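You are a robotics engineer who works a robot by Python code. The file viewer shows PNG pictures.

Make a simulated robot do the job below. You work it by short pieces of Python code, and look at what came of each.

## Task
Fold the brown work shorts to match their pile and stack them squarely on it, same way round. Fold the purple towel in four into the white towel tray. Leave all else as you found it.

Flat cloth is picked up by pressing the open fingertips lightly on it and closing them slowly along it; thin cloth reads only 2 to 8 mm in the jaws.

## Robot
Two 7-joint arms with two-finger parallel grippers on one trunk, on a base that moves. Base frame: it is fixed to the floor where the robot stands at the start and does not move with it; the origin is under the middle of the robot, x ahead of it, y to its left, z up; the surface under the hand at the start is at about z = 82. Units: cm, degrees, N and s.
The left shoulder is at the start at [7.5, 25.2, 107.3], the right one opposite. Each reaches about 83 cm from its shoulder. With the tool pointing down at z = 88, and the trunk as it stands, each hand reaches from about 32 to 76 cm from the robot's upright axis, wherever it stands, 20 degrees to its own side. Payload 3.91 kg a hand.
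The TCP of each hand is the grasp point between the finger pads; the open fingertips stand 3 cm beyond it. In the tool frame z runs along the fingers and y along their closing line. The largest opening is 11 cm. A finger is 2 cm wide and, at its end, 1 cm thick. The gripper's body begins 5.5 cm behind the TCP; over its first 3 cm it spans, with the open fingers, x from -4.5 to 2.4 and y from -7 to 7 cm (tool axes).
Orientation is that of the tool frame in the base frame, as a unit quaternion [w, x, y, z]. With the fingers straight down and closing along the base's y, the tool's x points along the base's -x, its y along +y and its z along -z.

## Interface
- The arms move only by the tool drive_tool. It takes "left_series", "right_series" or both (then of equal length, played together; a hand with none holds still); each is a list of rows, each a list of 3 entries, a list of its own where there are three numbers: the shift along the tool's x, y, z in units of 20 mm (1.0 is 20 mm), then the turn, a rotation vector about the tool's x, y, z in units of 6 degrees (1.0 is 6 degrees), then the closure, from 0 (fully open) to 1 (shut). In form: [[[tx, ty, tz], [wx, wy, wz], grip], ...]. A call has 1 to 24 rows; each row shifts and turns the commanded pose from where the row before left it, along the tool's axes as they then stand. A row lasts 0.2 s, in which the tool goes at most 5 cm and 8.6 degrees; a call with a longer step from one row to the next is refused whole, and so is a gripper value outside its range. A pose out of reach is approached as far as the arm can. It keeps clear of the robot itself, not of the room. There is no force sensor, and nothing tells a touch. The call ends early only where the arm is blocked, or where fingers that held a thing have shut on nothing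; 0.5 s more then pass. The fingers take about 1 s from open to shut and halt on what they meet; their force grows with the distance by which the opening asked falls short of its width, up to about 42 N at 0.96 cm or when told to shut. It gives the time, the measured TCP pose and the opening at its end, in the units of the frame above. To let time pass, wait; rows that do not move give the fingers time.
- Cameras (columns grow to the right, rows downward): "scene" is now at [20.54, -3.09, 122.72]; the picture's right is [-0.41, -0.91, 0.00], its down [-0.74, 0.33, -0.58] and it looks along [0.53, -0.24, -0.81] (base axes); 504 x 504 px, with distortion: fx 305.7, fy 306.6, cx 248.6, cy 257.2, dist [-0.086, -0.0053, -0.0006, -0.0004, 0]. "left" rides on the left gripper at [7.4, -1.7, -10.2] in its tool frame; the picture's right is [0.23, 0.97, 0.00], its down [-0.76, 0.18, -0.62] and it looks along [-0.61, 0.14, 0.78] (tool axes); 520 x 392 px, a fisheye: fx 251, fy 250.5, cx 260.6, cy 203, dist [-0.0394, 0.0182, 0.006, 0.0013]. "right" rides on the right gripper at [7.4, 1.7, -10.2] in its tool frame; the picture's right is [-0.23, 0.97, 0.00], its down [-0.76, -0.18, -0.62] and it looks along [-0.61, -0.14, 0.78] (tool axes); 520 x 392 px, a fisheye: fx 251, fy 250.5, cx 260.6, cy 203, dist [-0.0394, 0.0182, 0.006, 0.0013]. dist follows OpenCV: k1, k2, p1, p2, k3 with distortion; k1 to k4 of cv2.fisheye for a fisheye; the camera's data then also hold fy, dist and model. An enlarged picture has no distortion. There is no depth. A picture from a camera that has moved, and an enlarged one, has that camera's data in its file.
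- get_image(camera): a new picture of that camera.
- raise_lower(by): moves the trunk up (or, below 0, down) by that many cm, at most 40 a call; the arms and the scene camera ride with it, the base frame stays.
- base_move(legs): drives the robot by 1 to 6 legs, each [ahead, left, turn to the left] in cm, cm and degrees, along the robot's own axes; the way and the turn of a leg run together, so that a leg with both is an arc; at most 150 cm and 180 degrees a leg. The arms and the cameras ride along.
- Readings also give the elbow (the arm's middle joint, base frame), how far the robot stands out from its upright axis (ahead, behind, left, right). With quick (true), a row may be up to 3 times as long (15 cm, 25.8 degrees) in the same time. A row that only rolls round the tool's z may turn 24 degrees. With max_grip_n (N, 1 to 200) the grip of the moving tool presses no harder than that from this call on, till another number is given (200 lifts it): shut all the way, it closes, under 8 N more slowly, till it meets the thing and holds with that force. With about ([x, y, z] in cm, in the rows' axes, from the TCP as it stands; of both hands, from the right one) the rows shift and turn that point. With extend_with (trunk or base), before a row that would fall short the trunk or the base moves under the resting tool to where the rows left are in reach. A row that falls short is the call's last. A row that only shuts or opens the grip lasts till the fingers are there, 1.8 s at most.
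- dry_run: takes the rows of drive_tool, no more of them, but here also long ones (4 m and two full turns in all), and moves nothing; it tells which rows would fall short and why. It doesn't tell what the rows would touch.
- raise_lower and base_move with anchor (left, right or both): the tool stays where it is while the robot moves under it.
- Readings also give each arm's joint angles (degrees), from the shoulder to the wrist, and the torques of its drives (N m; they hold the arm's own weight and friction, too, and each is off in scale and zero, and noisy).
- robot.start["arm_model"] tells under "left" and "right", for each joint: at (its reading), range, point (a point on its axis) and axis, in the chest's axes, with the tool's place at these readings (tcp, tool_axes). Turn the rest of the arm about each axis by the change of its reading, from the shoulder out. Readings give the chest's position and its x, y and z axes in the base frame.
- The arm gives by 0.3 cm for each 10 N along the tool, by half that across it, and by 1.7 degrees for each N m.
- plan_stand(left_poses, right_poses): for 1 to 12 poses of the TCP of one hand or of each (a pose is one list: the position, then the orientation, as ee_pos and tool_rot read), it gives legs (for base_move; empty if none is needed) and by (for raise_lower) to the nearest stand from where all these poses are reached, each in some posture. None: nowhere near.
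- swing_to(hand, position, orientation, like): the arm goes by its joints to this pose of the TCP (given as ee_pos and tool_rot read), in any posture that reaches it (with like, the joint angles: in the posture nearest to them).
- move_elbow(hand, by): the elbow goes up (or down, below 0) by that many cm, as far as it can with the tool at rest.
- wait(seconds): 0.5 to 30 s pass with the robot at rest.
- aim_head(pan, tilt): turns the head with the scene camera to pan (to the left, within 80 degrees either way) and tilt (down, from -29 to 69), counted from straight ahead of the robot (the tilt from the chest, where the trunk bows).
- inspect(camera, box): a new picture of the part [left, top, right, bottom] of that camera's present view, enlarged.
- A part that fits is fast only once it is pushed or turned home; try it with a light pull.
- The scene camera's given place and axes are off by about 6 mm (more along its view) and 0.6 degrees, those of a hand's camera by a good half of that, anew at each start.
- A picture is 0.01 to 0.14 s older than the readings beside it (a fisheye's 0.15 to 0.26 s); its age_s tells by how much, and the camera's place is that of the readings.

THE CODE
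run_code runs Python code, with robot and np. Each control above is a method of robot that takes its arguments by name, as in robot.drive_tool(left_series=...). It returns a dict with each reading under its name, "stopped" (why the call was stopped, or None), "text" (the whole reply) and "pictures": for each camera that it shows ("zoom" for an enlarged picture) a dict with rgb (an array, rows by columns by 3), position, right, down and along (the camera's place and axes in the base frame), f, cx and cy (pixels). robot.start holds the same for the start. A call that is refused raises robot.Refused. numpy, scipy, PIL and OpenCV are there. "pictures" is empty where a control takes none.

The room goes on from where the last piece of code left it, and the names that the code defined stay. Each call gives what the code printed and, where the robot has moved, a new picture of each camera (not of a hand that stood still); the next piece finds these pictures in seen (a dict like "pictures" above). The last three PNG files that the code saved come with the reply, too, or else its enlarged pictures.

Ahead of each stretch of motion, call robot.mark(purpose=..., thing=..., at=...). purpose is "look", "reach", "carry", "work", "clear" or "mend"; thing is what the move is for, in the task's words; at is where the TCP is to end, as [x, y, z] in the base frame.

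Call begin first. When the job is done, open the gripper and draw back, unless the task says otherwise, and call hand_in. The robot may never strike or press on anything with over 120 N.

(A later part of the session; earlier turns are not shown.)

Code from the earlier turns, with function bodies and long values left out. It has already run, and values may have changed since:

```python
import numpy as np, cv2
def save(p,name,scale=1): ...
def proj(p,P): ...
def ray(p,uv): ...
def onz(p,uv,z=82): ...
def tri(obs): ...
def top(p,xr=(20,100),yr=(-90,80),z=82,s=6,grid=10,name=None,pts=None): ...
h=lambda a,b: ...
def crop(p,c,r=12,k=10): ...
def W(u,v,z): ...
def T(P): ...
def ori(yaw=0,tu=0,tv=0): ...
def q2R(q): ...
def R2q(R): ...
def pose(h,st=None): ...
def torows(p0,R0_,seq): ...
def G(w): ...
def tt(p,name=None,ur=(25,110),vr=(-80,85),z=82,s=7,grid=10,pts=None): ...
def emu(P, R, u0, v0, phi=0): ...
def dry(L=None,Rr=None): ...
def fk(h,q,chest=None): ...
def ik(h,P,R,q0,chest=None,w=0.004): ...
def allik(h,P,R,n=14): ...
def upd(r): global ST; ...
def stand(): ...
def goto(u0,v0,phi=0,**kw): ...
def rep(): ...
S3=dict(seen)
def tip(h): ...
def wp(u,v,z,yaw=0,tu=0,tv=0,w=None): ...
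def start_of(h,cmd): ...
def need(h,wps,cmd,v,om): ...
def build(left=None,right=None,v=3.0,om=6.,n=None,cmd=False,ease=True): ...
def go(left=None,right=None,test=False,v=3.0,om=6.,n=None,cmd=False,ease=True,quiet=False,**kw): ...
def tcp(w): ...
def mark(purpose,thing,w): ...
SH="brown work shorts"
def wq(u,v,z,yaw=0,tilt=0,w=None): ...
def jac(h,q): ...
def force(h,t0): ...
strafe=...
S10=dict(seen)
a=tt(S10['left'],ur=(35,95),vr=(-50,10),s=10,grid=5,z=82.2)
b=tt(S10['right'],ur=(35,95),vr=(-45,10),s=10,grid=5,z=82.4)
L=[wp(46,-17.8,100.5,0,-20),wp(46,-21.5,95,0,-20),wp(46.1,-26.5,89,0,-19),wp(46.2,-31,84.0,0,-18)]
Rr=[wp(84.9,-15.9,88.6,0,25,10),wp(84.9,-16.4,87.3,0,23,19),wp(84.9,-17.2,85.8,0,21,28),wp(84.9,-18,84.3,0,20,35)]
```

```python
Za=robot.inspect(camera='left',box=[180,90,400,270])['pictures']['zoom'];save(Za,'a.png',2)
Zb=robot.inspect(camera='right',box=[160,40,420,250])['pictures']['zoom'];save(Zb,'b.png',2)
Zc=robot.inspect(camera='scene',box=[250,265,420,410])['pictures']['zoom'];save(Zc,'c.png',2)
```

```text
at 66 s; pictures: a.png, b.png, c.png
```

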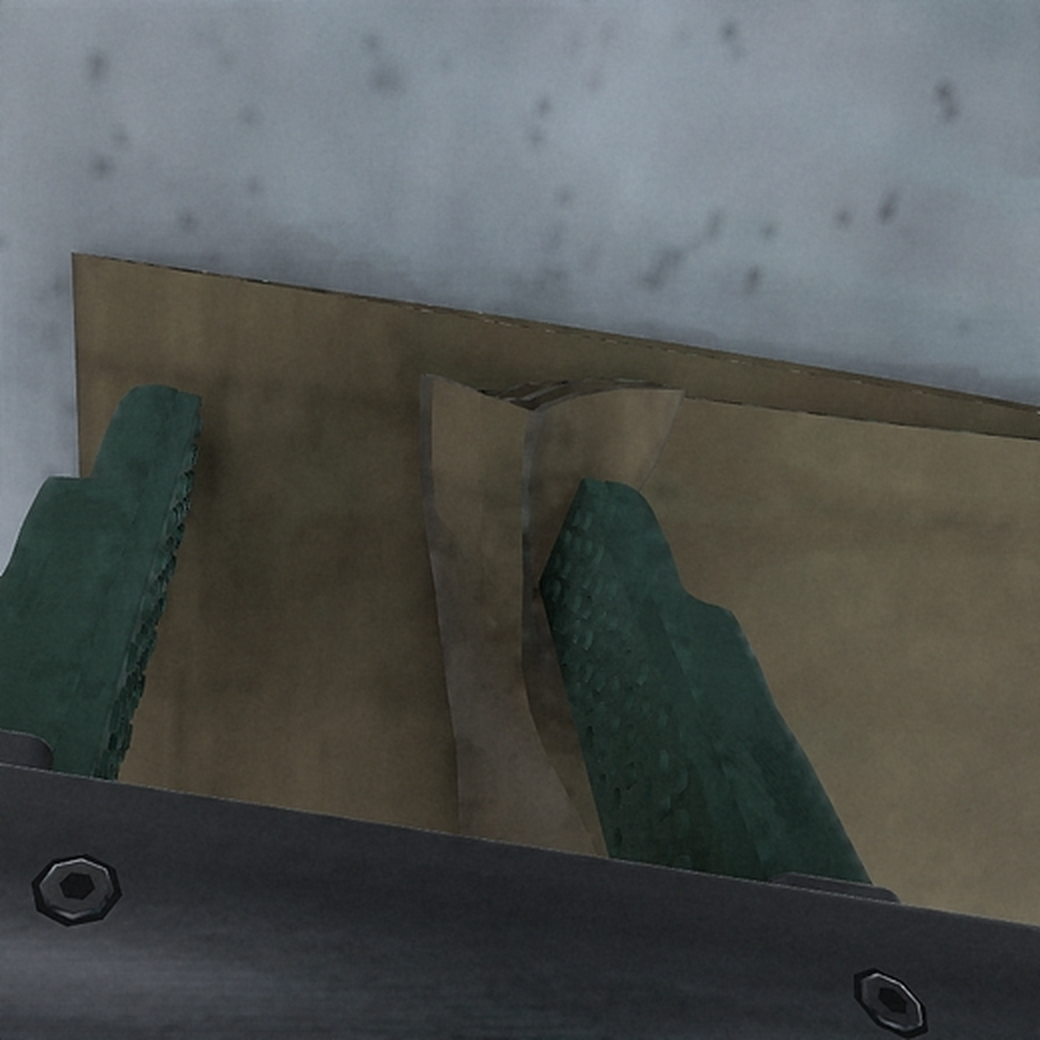

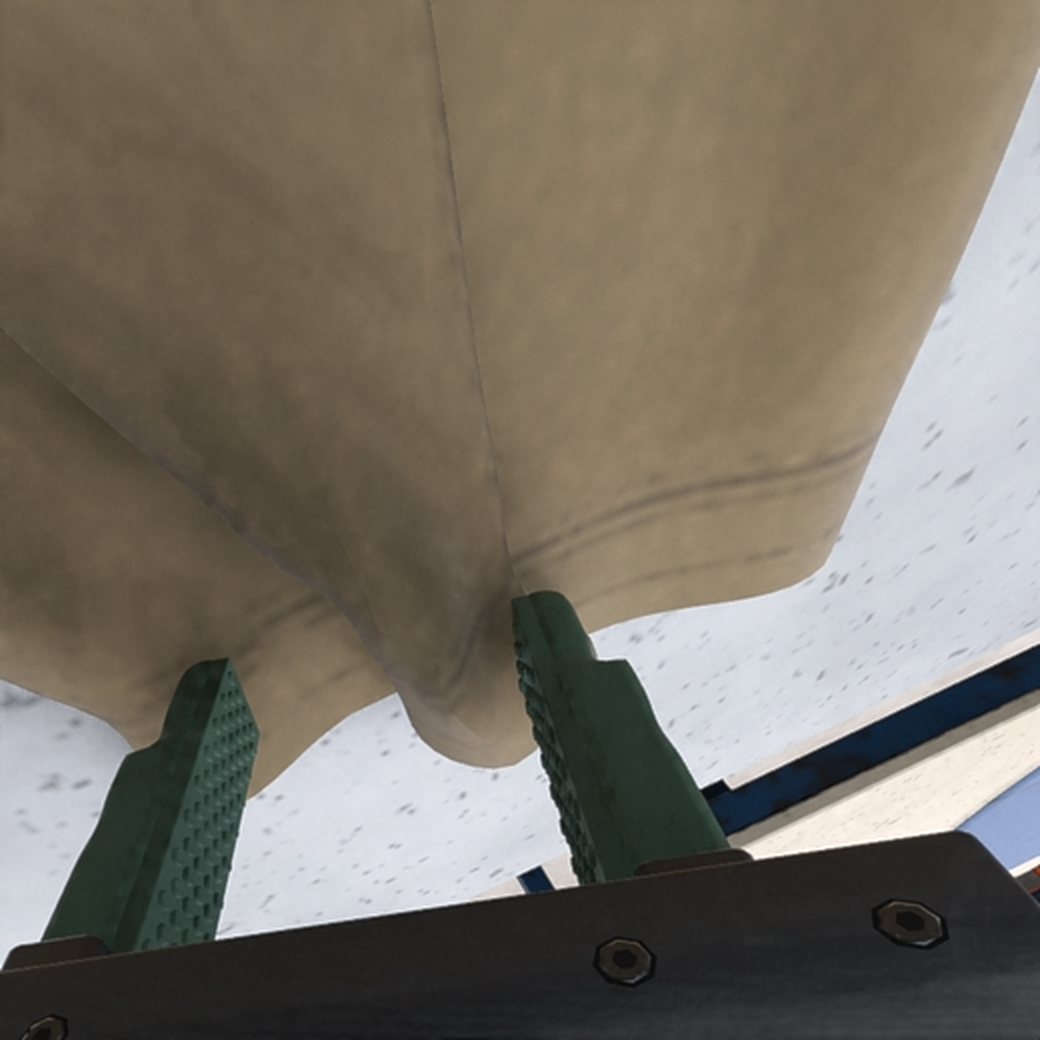

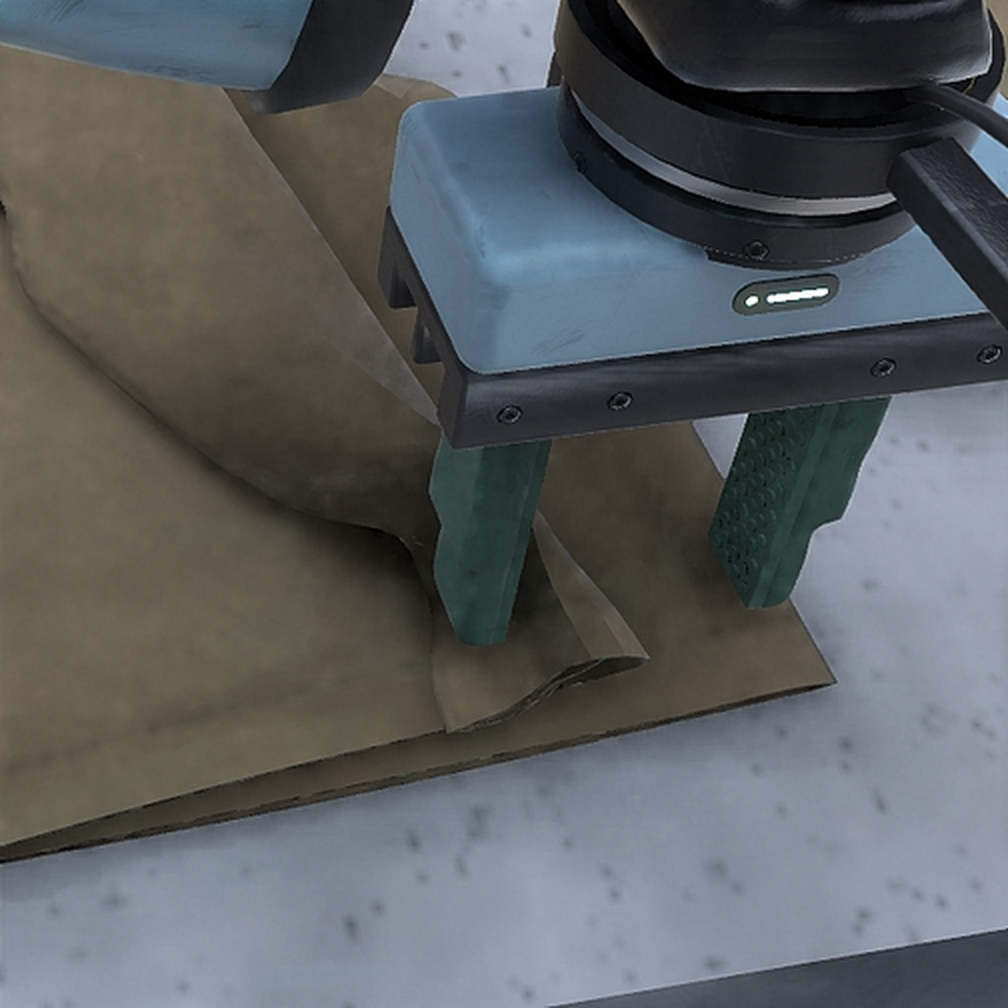

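```python
L=[wp(46.2,-33.3,88.5,0,-16,0,5.5),wp(50,-20,92,-35,-8,0,8),wp(58,-3,92,-90,0,-10,11)]
Rr=[wp(84.5,-21,89,0,20,14,5.5),wp(80,-28,94,35,12,5,8),wp(74,-36,96,90,5,10,11)]
d=go(left=L,right=Rr,test=True,cmd=True,om=7.5)
mark("mend",SH,L[-1])
if 'every row' in d['text']: go(left=L,right=Rr,cmd=True,om=7.3,v=3)
```

```text
DRY 16 every row is in reach
left rows 16 tip [57.96 -3.08 91.99] err [-0.04 -0.09 -0.  ] ang 0.2 w 10.84 q [120.0, 44.2, -76.4, 119.9, 97.7, -91.9, -14.0] tq [11.63, -1.91, 7.47, 0.06, 0.2, -0.07, 0.19]
right rows 16 tip [ 73.94 -36.09  95.95] err [-0.06 -0.1  -0.05] ang 0.3 w 10.86 q [131.0, 38.5, -86.7, 86.3, 99.7, -88.6, -40.4] tq [18.71, -0.34, 8.39, -0.97, -0.04, 0.24, 0.2]
at 70 s; pictures: scene, right, left
```

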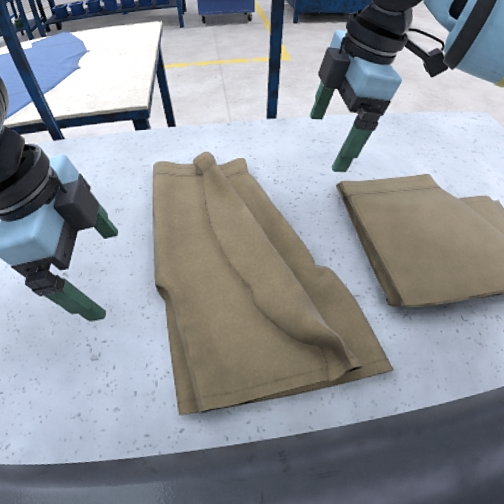

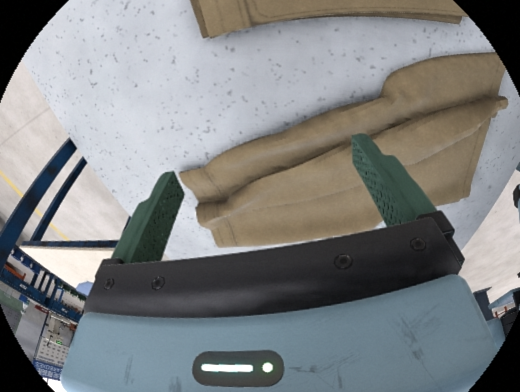

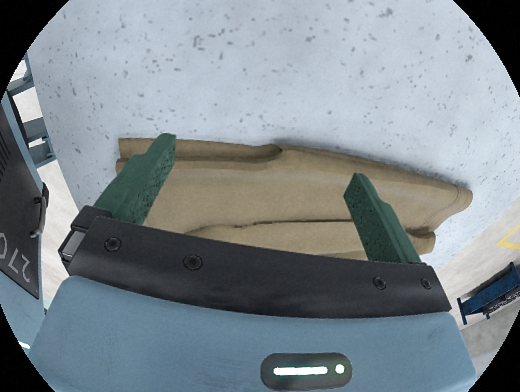

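```python
S11=dict(seen)
a=tt(S11['scene'],ur=(38,95),vr=(-45,2),s=14,grid=5,z=83);b=tt(S11['right'],ur=(38,95),vr=(-45,2),s=14,grid=5,z=83)
save(np.hstack([a,b]),'a.png')
Zb=robot.inspect(camera='right',box=[170,30,520,280])['pictures']['zoom'];save(Zb,'b.png',2)
Zc=robot.inspect(camera='scene',box=[130,140,410,420])['pictures']['zoom'];save(Zc,'c.png',2)
```

```text
at 70 s; pictures: a.png, b.png, c.png
```

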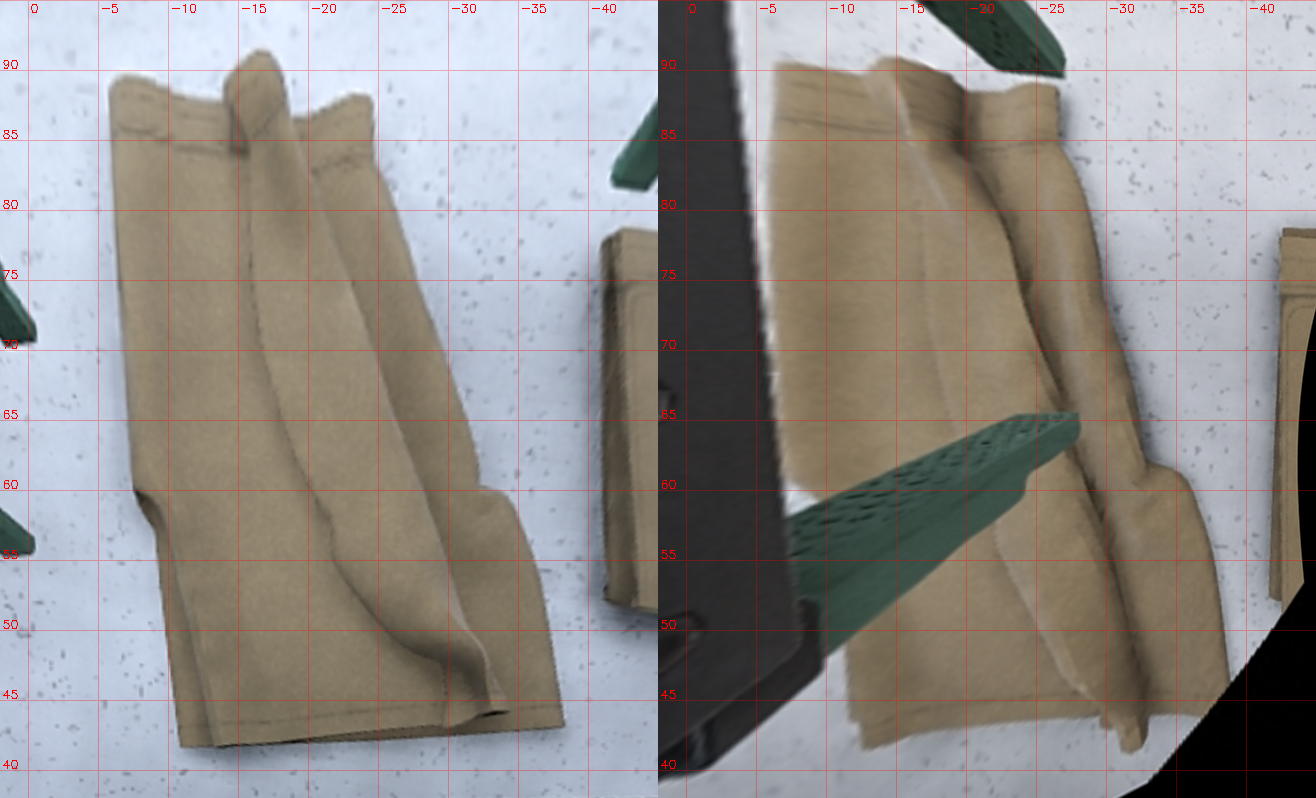

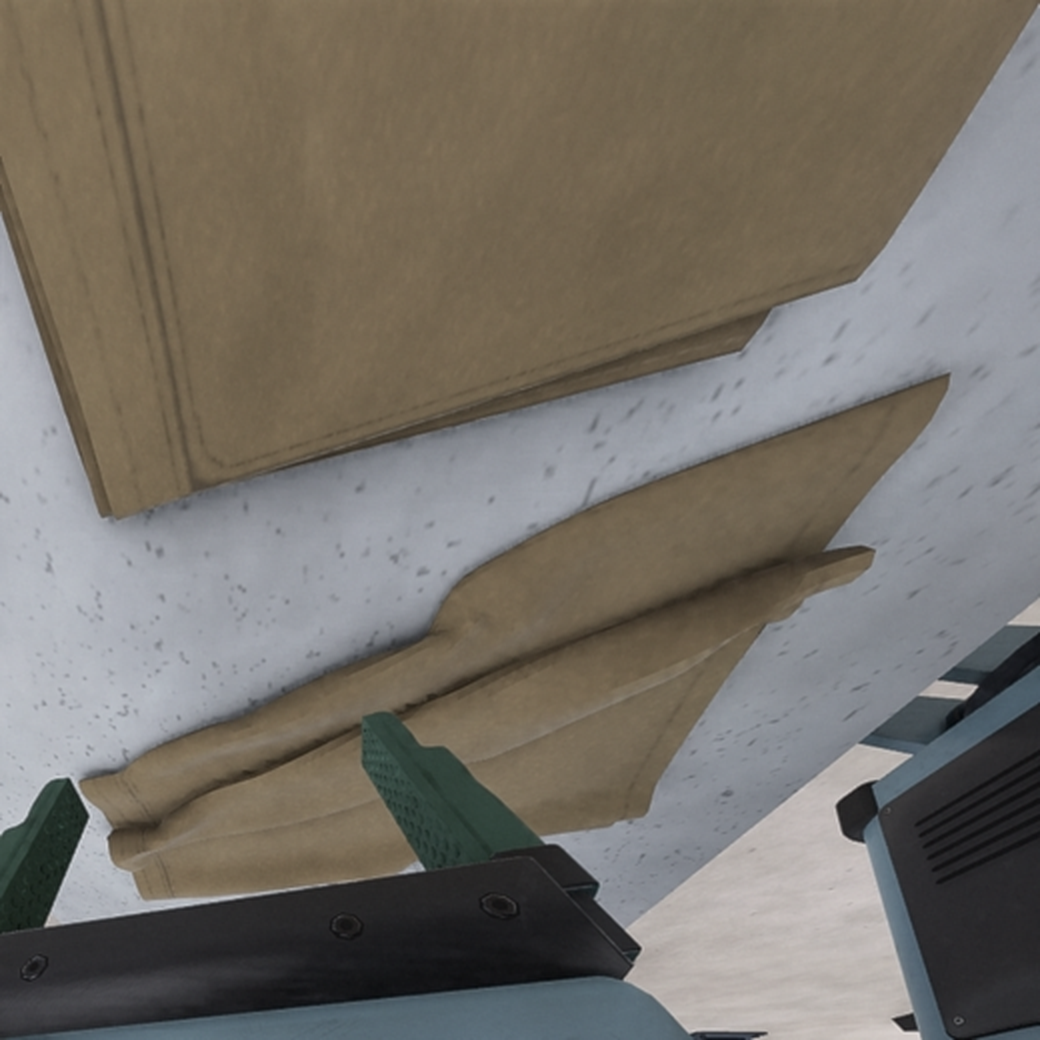

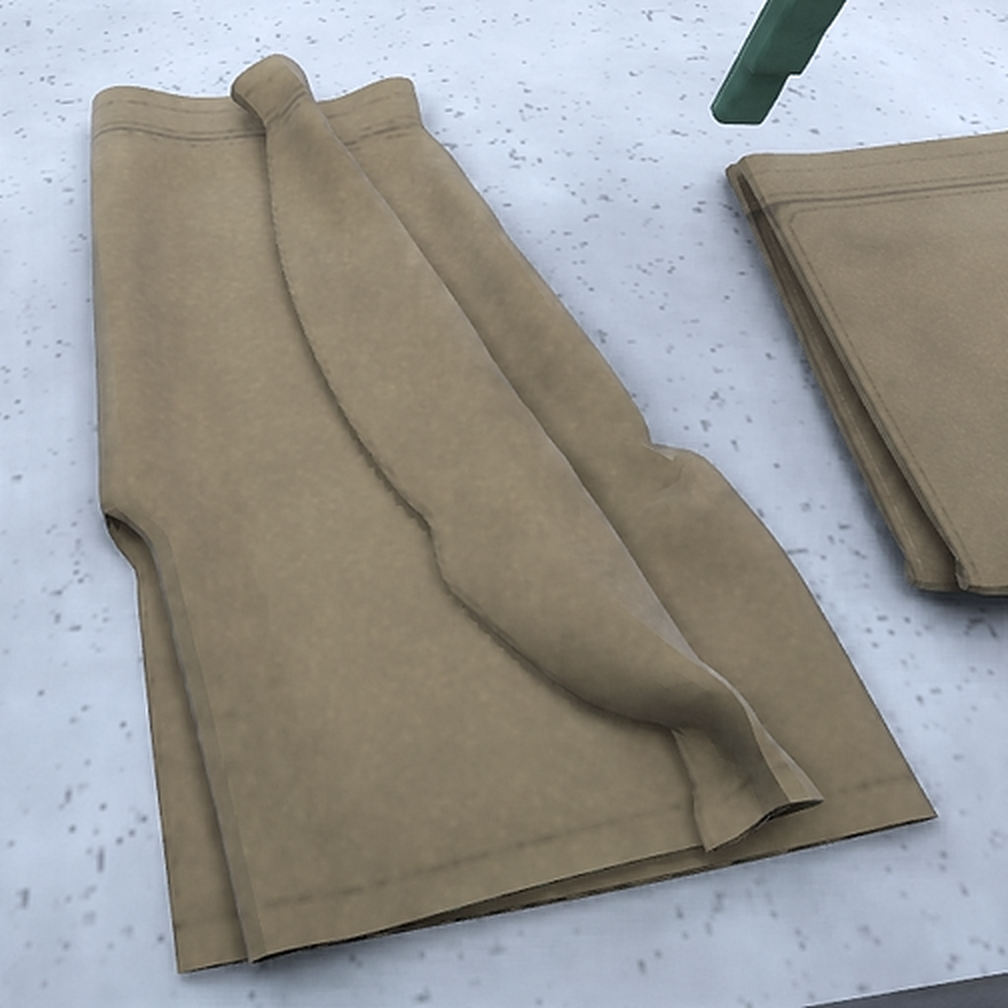

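```python
L=[wp(58,-13,88,-90,0,-2,9),wp(57.8,-16,85,-90,0,0,9),wp(57.8,-16,82.4,-90,0,0,9)]
Rr=[wp(76,-17,89,90,0,2,9),wp(76,-12.5,85,90,0,0,9),wp(76,-12.5,82.2,90,0,0,9)]
d=go(left=L+[wp(57.8,-36,82.8,-90)],right=Rr+[wp(76,-32,82.8,90)],test=True,cmd=True)
mark("mend",SH,L[-1])
if 'every row' in d['text']: go(left=L,right=Rr,cmd=True,v=2.4)
```

```text
DRY 18 left hand would fall short: row 18 (row 18: the arm would meet the robot's body; short by 1.8 cm and 0.0 degrees; no clear posture reaches the last pose from here; it does with the base -7.1 cm ahead and -7.1 to the left; it does with the tool turned by [-13.0, -8.0, 0.0] degrees about the base axes; with extend_with the robot looks for a place from which the rows are in reach)
at 70 s; pictures: scene
```

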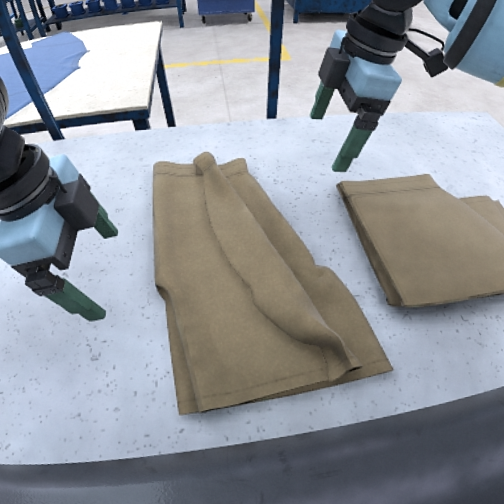

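```python
d=go(left=L+[wp(57.8,-36,82.8,-90,0,-15)],right=Rr+[wp(76,-32,82.8,90)],test=True,cmd=True)
if 'every row' in d['text']: go(left=L,right=Rr,cmd=True,v=2.4)
```

```text
DRY 18 every row is in reach
left rows 14 tip [ 57.84 -16.17  82.59] err [ 0.02 -0.17  0.19] ang 0.3 w 8.76 q [116.3, 16.4, -88.9, 106.4, 84.8, -91.1, -0.6] tq [11.46, -2.53, 6.46, 1.02, -0.06, -0.14, 0.3]
right rows 14 tip [ 75.95 -12.57  82.25] err [-0.06 -0.07  0.05] ang 0.4 w 8.99 q [120.7, -7.6, -95.5, 44.5, 93.0, -85.4, -37.5] tq [20.33, 0.99, 5.63, 0.06, 0.05, -0.07, 0.16]
at 74 s; pictures: scene, right, left
```

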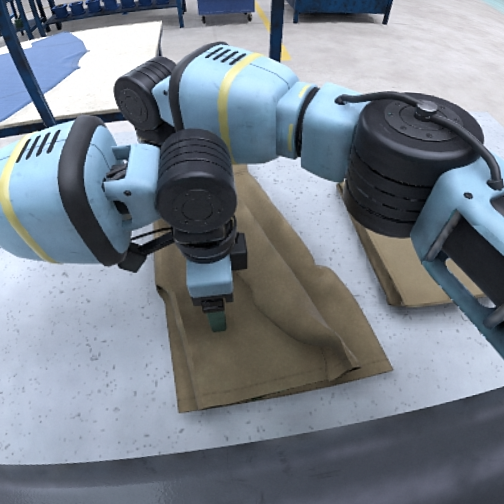

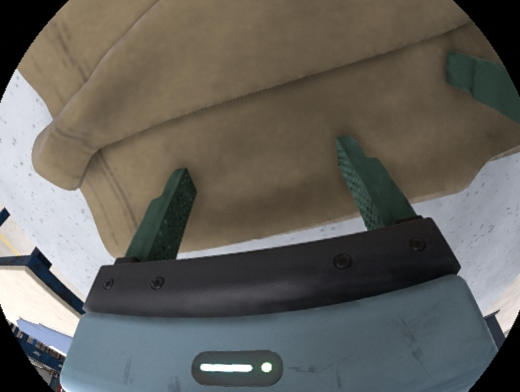

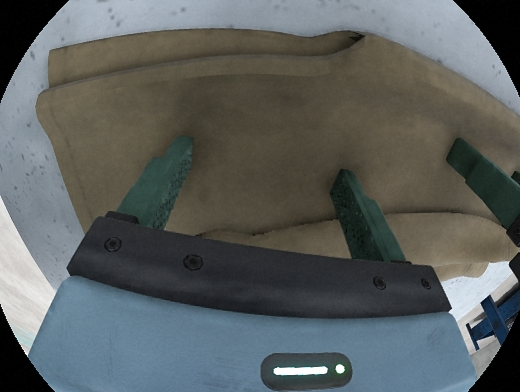

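```python
go(left=[wp(57.8,-16.6,82.8,-90),wp(57.8,-26,82.85,-90)],right=[wp(76,-13.1,82.55,90),wp(76,-22,82.55,90)],cmd=True,v=1.3)
```

```text
left rows 9 tip [ 57.8  -26.1   82.87] err [-0.   -0.1   0.02] ang 0.2 w 8.79 q [116.7, -0.7, -89.0, 90.3, 85.2, -91.1, 0.5] tq [13.03, -1.51, 7.64, 0.98, 0.06, -0.18, 0.25]
right rows 9 tip [ 75.95 -22.07  82.51] err [-0.05 -0.08 -0.04] ang 0.2 w 8.99 q [121.6, 9.9, -95.6, 63.7, 92.5, -85.0, -35.9] tq [21.46, 0.37, 7.32, -0.46, 0.01, -0.03, 0.15]
at 76 s; pictures: scene, right, left
```

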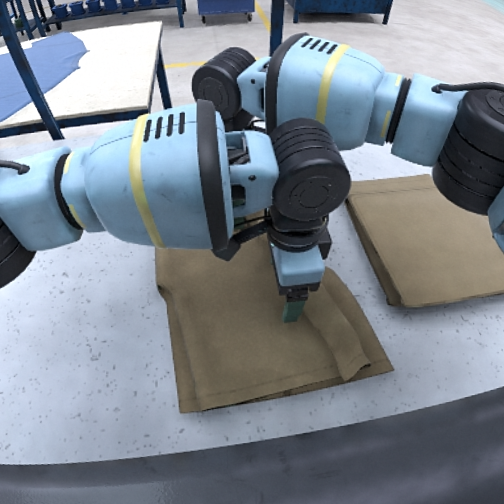

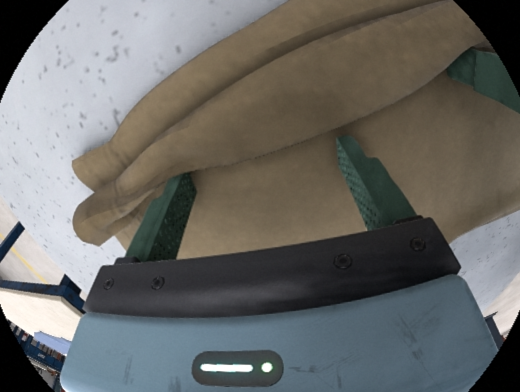

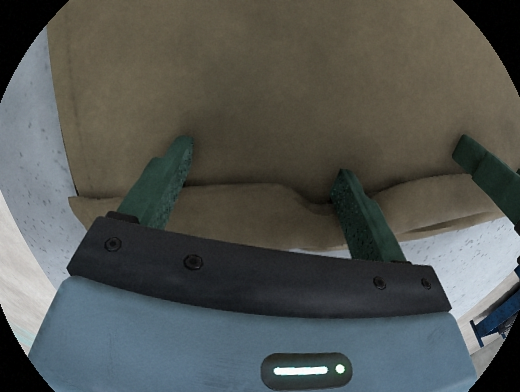

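```python
L=[wp(57.6,-33,83.0,-90,0,-9),wp(57.3,-36.6,83.3,-90,0,-15),wp(57.3,-37.2,87,-90,0,-17)]
Rr=[wp(76.3,-28,82.6,90),wp(76.5,-32,82.9,90),wp(76.5,-33.5,87,90)]
d=go(left=L,right=Rr,cmd=True,test=True)
if 'every row' in d['text']: go(left=L,right=Rr,cmd=True,v=1.3)
```

```text
DRY 7 every row is in reach
left rows 13 tip [ 57.32 -37.24  87.  ] err [ 0.01 -0.05  0.  ] ang 0.1 w 9.07 q [115.4, -9.3, -82.1, 81.8, 82.6, -80.9, -0.1] tq [13.18, -2.66, 7.57, 1.48, 0.08, -0.08, 0.29]
right rows 13 tip [ 76.49 -33.53  86.98] err [-0.   -0.03 -0.02] ang 0.3 w 8.99 q [126.2, 25.8, -94.9, 73.1, 95.1, -88.4, -42.5] tq [20.56, 0.94, 7.97, -0.22, -0.08, 0.05, 0.21]
at 79 s; pictures: scene, right, left
```

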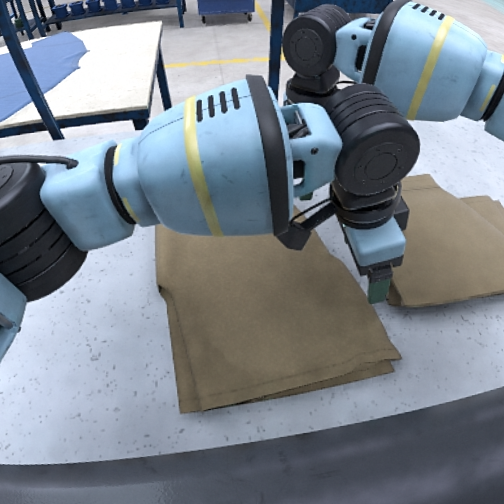

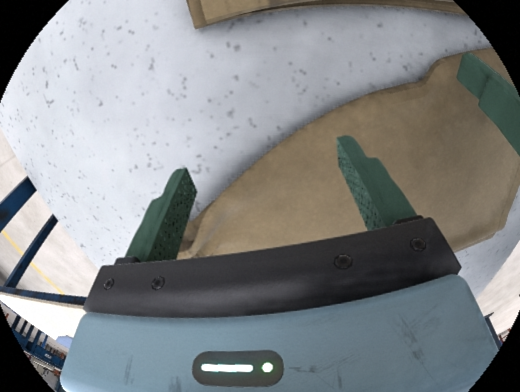

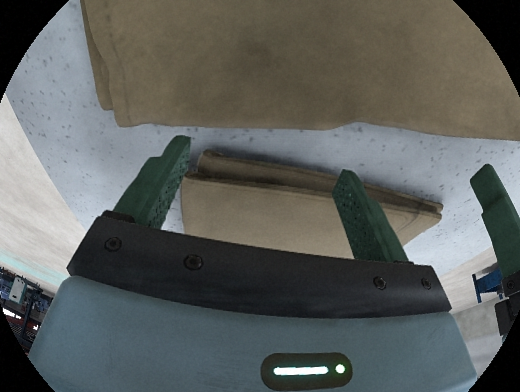

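```python
mark("reach",SH,wp(62.5,-11,82.5,-90))
go(left=[wp(58.5,-30,90,-90,0,-12,9),wp(62.5,-11,89,-90,0,-8,8)],cmd=True,v=3)
Zc=robot.inspect(camera='scene',box=[140,130,300,250])['pictures']['zoom'];save(Zc,'c.png',2)
Zb=robot.inspect(camera='right',box=[150,150,300,280])['pictures']['zoom'];save(Zb,'b.png',1)
```

```text
left rows 11 tip [ 62.48 -11.05  88.95] err [-0.01 -0.04 -0.05] ang 0.2 w 8.18 q [116.9, 27.6, -78.4, 105.2, 90.4, -92.2, -13.3] tq [13.38, -2.36, 7.33, 0.57, 0.06, -0.15, 0.29]
at 82 s; pictures: scene, left, c.png, b.png
```

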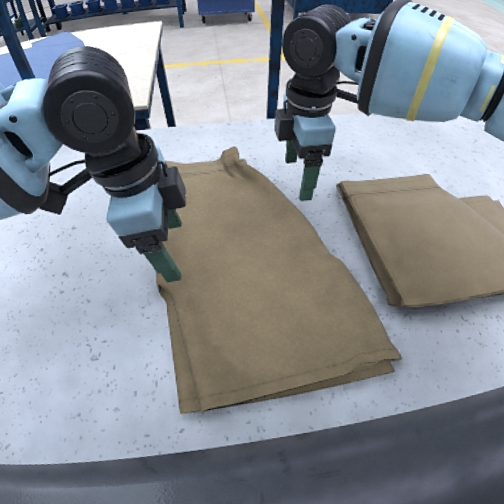

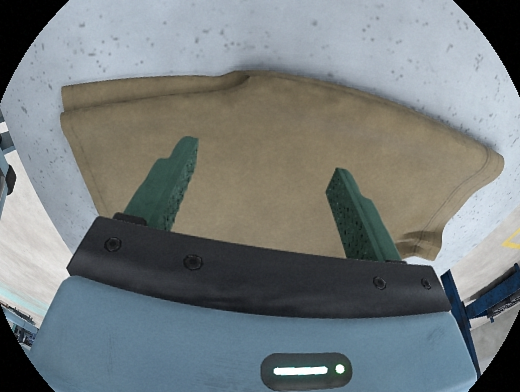

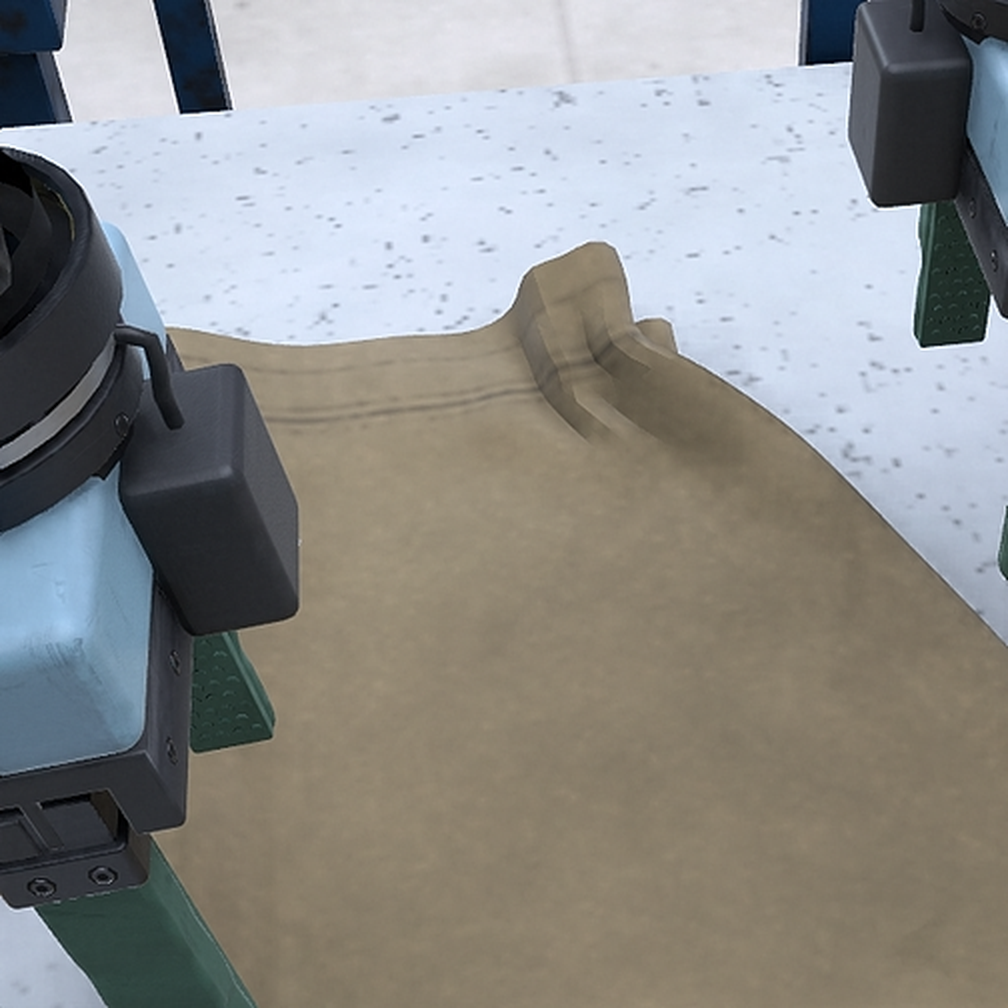

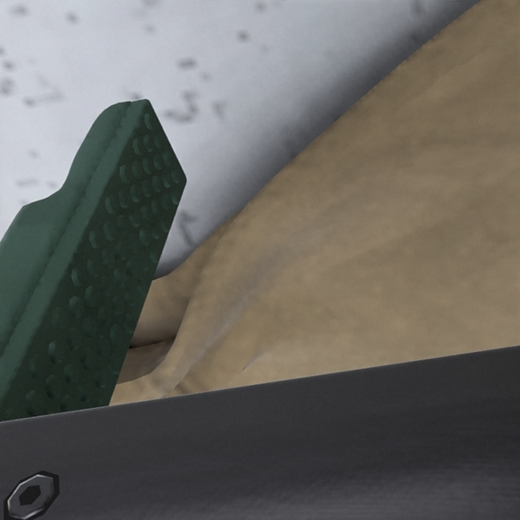

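```python
mark("mend",SH,wp(86.3,-27,83.3,90,25))
Rr=[wp(81,-24,89.5,90,12,0,4),wp(85.6,-15.8,87,90,25,0,0.4),wp(86,-15.8,83.4,90,25,0),wp(86.3,-22,83.3,90,25,0),wp(86.5,-27.5,83.3,90,25,0),wp(85,-29,87.5,90,22,0)]
d=go(right=Rr,cmd=True,test=True)
if 'every row' in d['text']: go(right=Rr,cmd=True,v=2.0)
mark("reach",SH,wp(62.5,-29,82.5,90))
go(right=[wp(72,-30,90,90,8,4,5),wp(63,-30,89,90,0,8,8)],cmd=True,v=3.2)
```

```text
DRY 15 every row is in reach
right rows 22 tip [ 84.97 -29.03  87.46] err [-0.05 -0.04 -0.04] ang 0.3 w 0.39 q [127.0, 19.4, -98.6, 69.7, 79.3, -71.4, -36.3] tq [21.63, 0.37, 7.84, -1.11, -0.26, 0.23, 0.1]
right rows 8 tip [ 62.96 -30.02  88.97] err [-0.05 -0.02 -0.03] ang 0.3 w 8.01 q [129.8, 39.1, -93.9, 109.7, 98.8, -81.5, -19.2] tq [16.46, 0.0, 8.4, -1.03, 0.1, 0.08, 0.12]
at 89 s; pictures: scene, right
```

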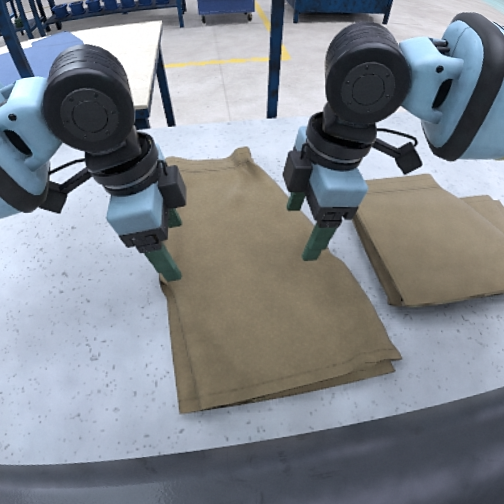

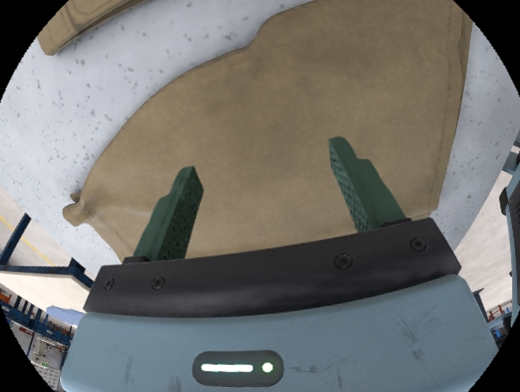

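```python
S12=dict(seen)
a=tt(S12['scene'],ur=(38,95),vr=(-45,2),s=14,grid=5,z=82.8);b=tt(S12['right'],ur=(38,95),vr=(-45,2),s=14,grid=5,z=82.8)
save(np.hstack([a,b]),'a.png')
Zc=robot.inspect(camera='scene',box=[190,125,290,205])['pictures']['zoom']
Zb=robot.inspect(camera='right',box=[40,160,140,260])['pictures']['zoom'];save(np.hstack([Zc['rgb'],Zb['rgb'][:504]]),'b.png',1.4)
```

```text
at 89 s; pictures: a.png, b.png
```

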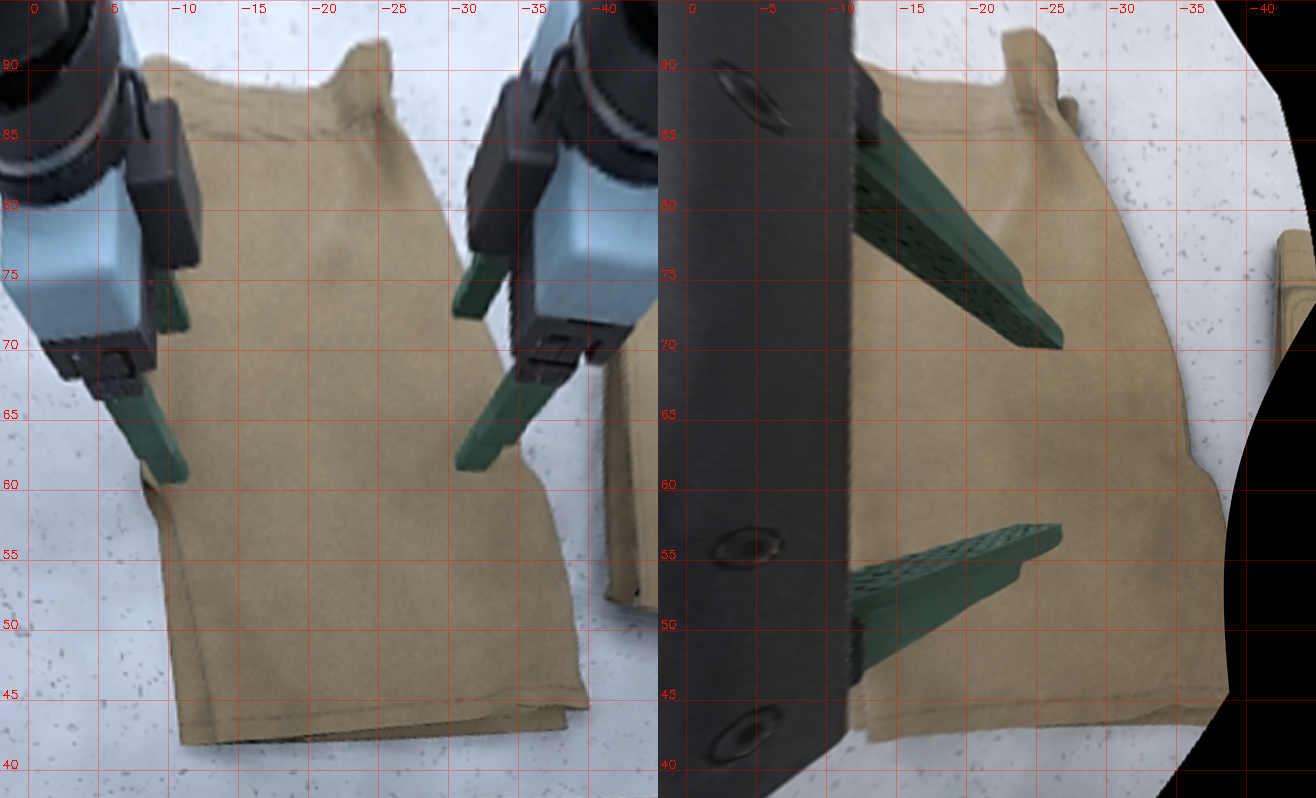

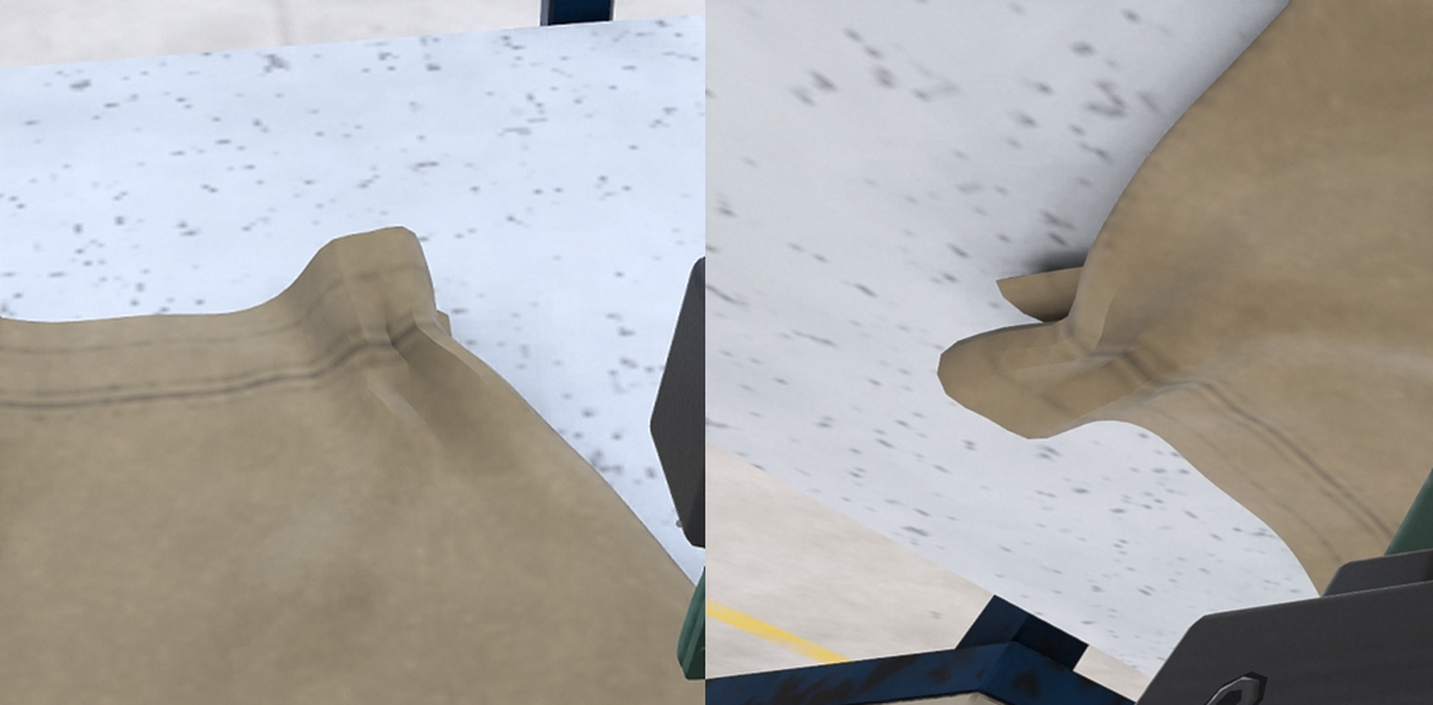

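```python
L=[wp(62.6,-12,85.5,-87.3,0,-4,9),wp(62.6,-12,82.3,-87.3,0,-4,9)]
Rr=[wp(63.4,-29,85.5,92.7,0,4,9),wp(63.4,-29,81.9,92.7,0,4,9)]
d=go(left=L,right=Rr,cmd=True,test=True)
if 'every row' in d['text']:
    go(left=L,right=Rr,cmd=True,v=1.6)
    go(left=[wp(62.6,-12,82.3,-87.3,0,-4,0)],right=[wp(63.4,-29,81.9,92.7,0,4,0)],n=14,cmd=True,ease=False)
```

```text
DRY 4 every row is in reach
left rows 6 tip [ 62.65 -12.09  82.57] err [ 0.03 -0.08  0.27] ang 0.5 w 8.99 q [112.8, 24.1, -84.3, 102.8, 83.3, -89.6, -9.5] tq [11.75, -1.66, 6.3, 1.0, 0.05, -0.18, 0.29]
right rows 6 tip [ 63.4  -29.12  82.08] err [-0.01 -0.12  0.18] ang 0.2 w 9.02 q [123.4, 34.6, -98.2, 107.0, 90.6, -78.8, -20.1] tq [15.69, 0.07, 6.92, -0.15, -0.04, 0.15, 0.14]
left rows 14 tip [ 62.66 -12.12  82.62] err [ 0.03 -0.12  0.32] ang 0.5 w 0.87 q [112.8, 23.9, -84.3, 102.7, 83.1, -89.8, -9.5] tq [11.88, -1.46, 5.96, 1.36, 0.12, -0.31, 0.25]
right rows 14 tip [ 63.37 -28.96  82.27] err [-0.04  0.01  0.37] ang 0.7 w 0.9 q [124.2, 34.5, -98.8, 106.9, 91.3, -78.2, -20.6] tq [14.1, 1.19, 5.09, -0.35, -0.16, -0.24, 0.19]
at 107 s; pictures: scene, right, left
```

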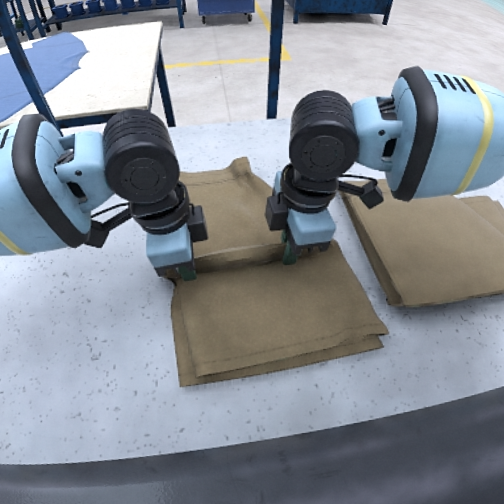

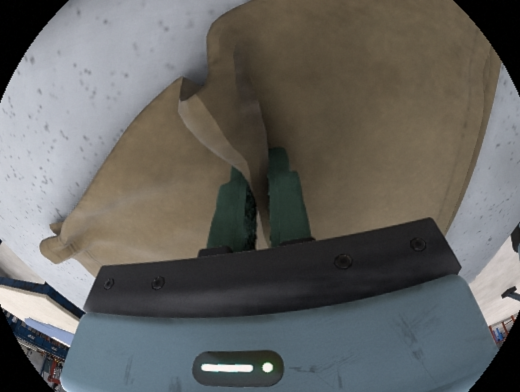

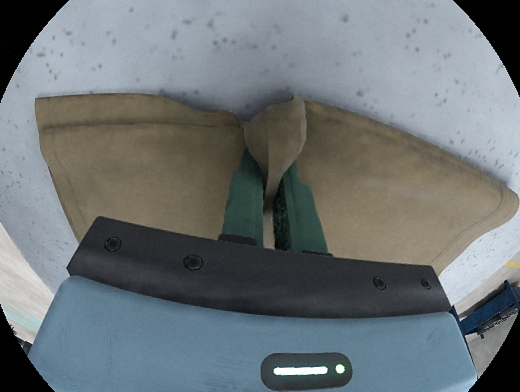

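```python
a=tt(S11['scene'],ur=(45,85),vr=(-75,-35),s=16,grid=5,z=84.4);b=tt(S3['right'],ur=(45,85),vr=(-75,-35),s=16,grid=5,z=84.4)
save(np.hstack([a,b]),'a.png')
mark("carry",SH,wp(55.3,-54,86.3,90,55))
L=[wp(62.6,-12,92,-87.5,2,-4),wp(64,-12,102,-88.5,12,-4),wp(66,-12,108.5,-90,20,-4)]
Rr=[wp(63.4,-29,91.7,92.5,2,4),wp(64.4,-29,101.7,91.5,12,4),wp(66,-29,108.2,90,20,4)]
d=go(left=L,right=Rr,cmd=True,test=True)
if 'every row' in d['text']: go(left=L,right=Rr,cmd=True,v=2.0)
```

```text
DRY 10 every row is in reach
left rows 15 tip [ 65.95 -12.18 108.41] err [-0.05 -0.18 -0.09] ang 0.1 w 0.84 q [140.8, 21.7, -75.4, 98.6, 92.3, -100.4, -11.8] tq [13.47, 1.47, 6.76, -1.07, -0.52, -0.41, 0.24]
right rows 15 tip [ 65.91 -29.03 108.05] err [-0.08 -0.04 -0.14] ang 0.3 w 0.73 q [148.3, 34.0, -85.2, 105.1, 99.0, -93.4, -16.4] tq [17.15, 0.75, 7.48, -2.93, -0.7, -0.31, 0.13]
at 110 s; pictures: scene, right, left, a.png
```

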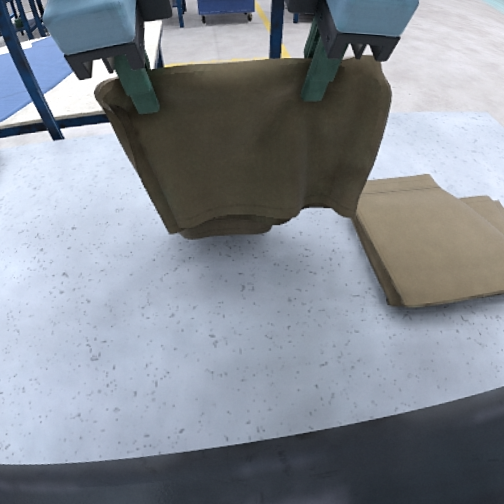

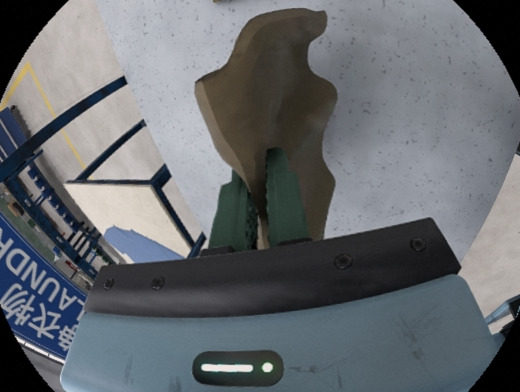

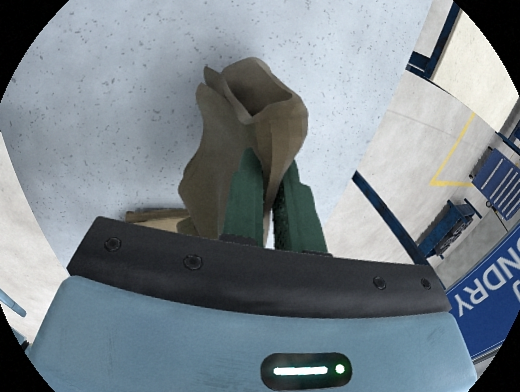

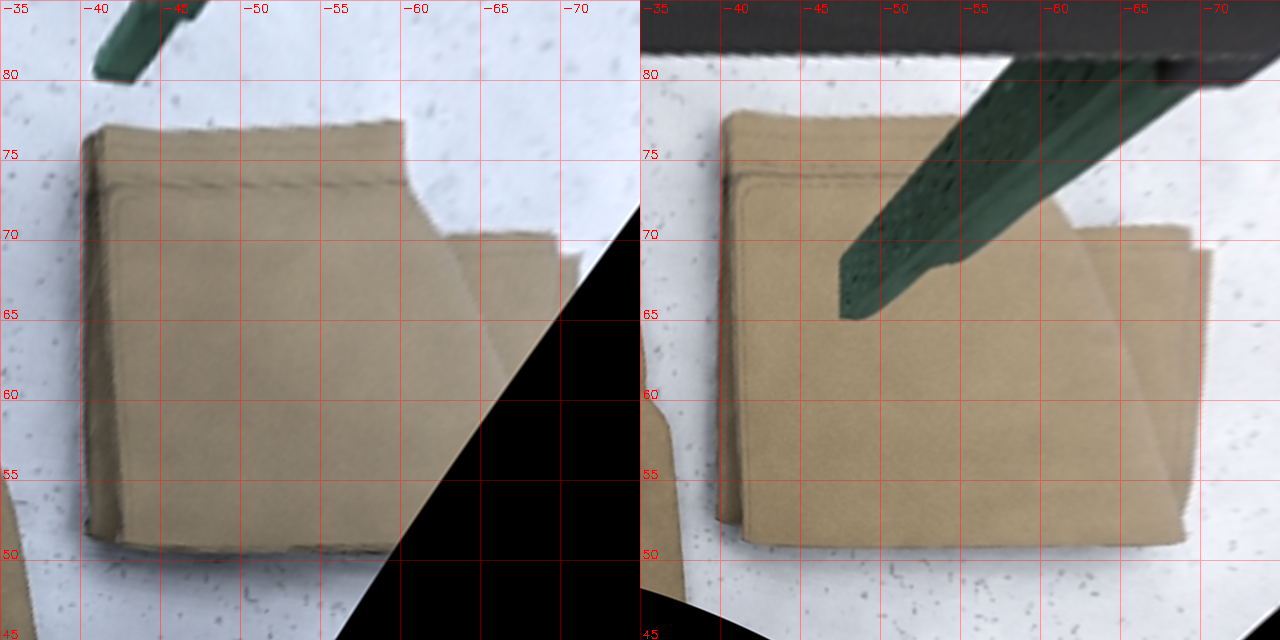

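```python
def laydown(vl=-46.0,vr=-63.0):
    prof=[(79,108.6,30),(72.5,102,36),(64,94,45),(58.3,88.6,52),(55.4,86.6,55)]
    return [wp(u,vl,z+.15,-90,t,-2) for u,z,t in prof],[wp(u+.2,vr,z-.15,90,t,2) for u,z,t in prof]
L,Rr=laydown()
for u0 in (4,7,10):
    print(u0,dry([(*emu(tcp(w),w[1],u0,-54.5),1) for w in L],[(*emu(tcp(w),w[1],u0,-54.5),1) for w in Rr])['text'])
```

```text
4 every row is in reach
7 every row is in reach
10 every row is in reach
at 114 s; pictures: scene
```

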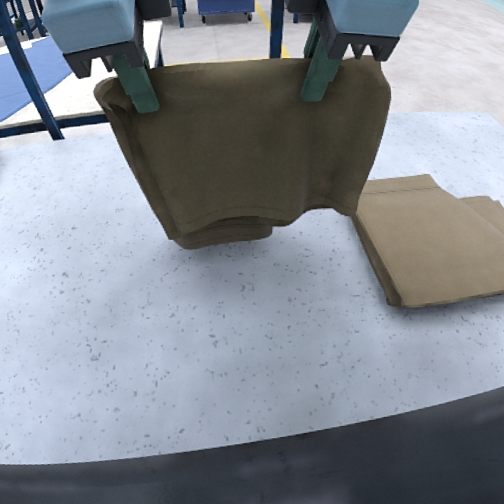

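```python
L=[wp(85.5,-9.3,109.3,-90,32,-2)];Rr=[wp(85.7,-26.3,109,90,32,2)]
d=go(left=L,right=Rr,cmd=True,test=True)
if 'every row' in d['text']:
    go(left=L,right=Rr,cmd=True,v=2.4)
    strafe(-36.7,-7.0)
```

```text
DRY 8 every row is in reach
left rows 10 tip [ 85.54  -9.35 109.29] err [ 0.05 -0.06 -0.  ] ang 0.3 w 0.84 q [138.6, 11.8, -80.7, 60.5, 75.6, -86.7, -41.5] tq [16.6, 0.66, 6.71, 0.01, -0.47, 0.14, 0.28]
right rows 10 tip [ 85.67 -26.4  108.99] err [-0.02 -0.09 -0.  ] ang 0.3 w 0.73 q [143.8, 14.7, -91.5, 62.7, 84.4, -81.3, -40.3] tq [21.88, 2.2, 7.42, -1.68, -0.65, 0.56, 0.22]
stand (np.float64(7.74), np.float64(-54.53), np.float64(0.6)) t 120.9
{'left': (array([ 78.47, -45.76, 109.24]), 0.84), 'right': (array([ 78.74, -62.87, 108.95]), 0.73)}
at 121 s; pictures: scene, right, left
```

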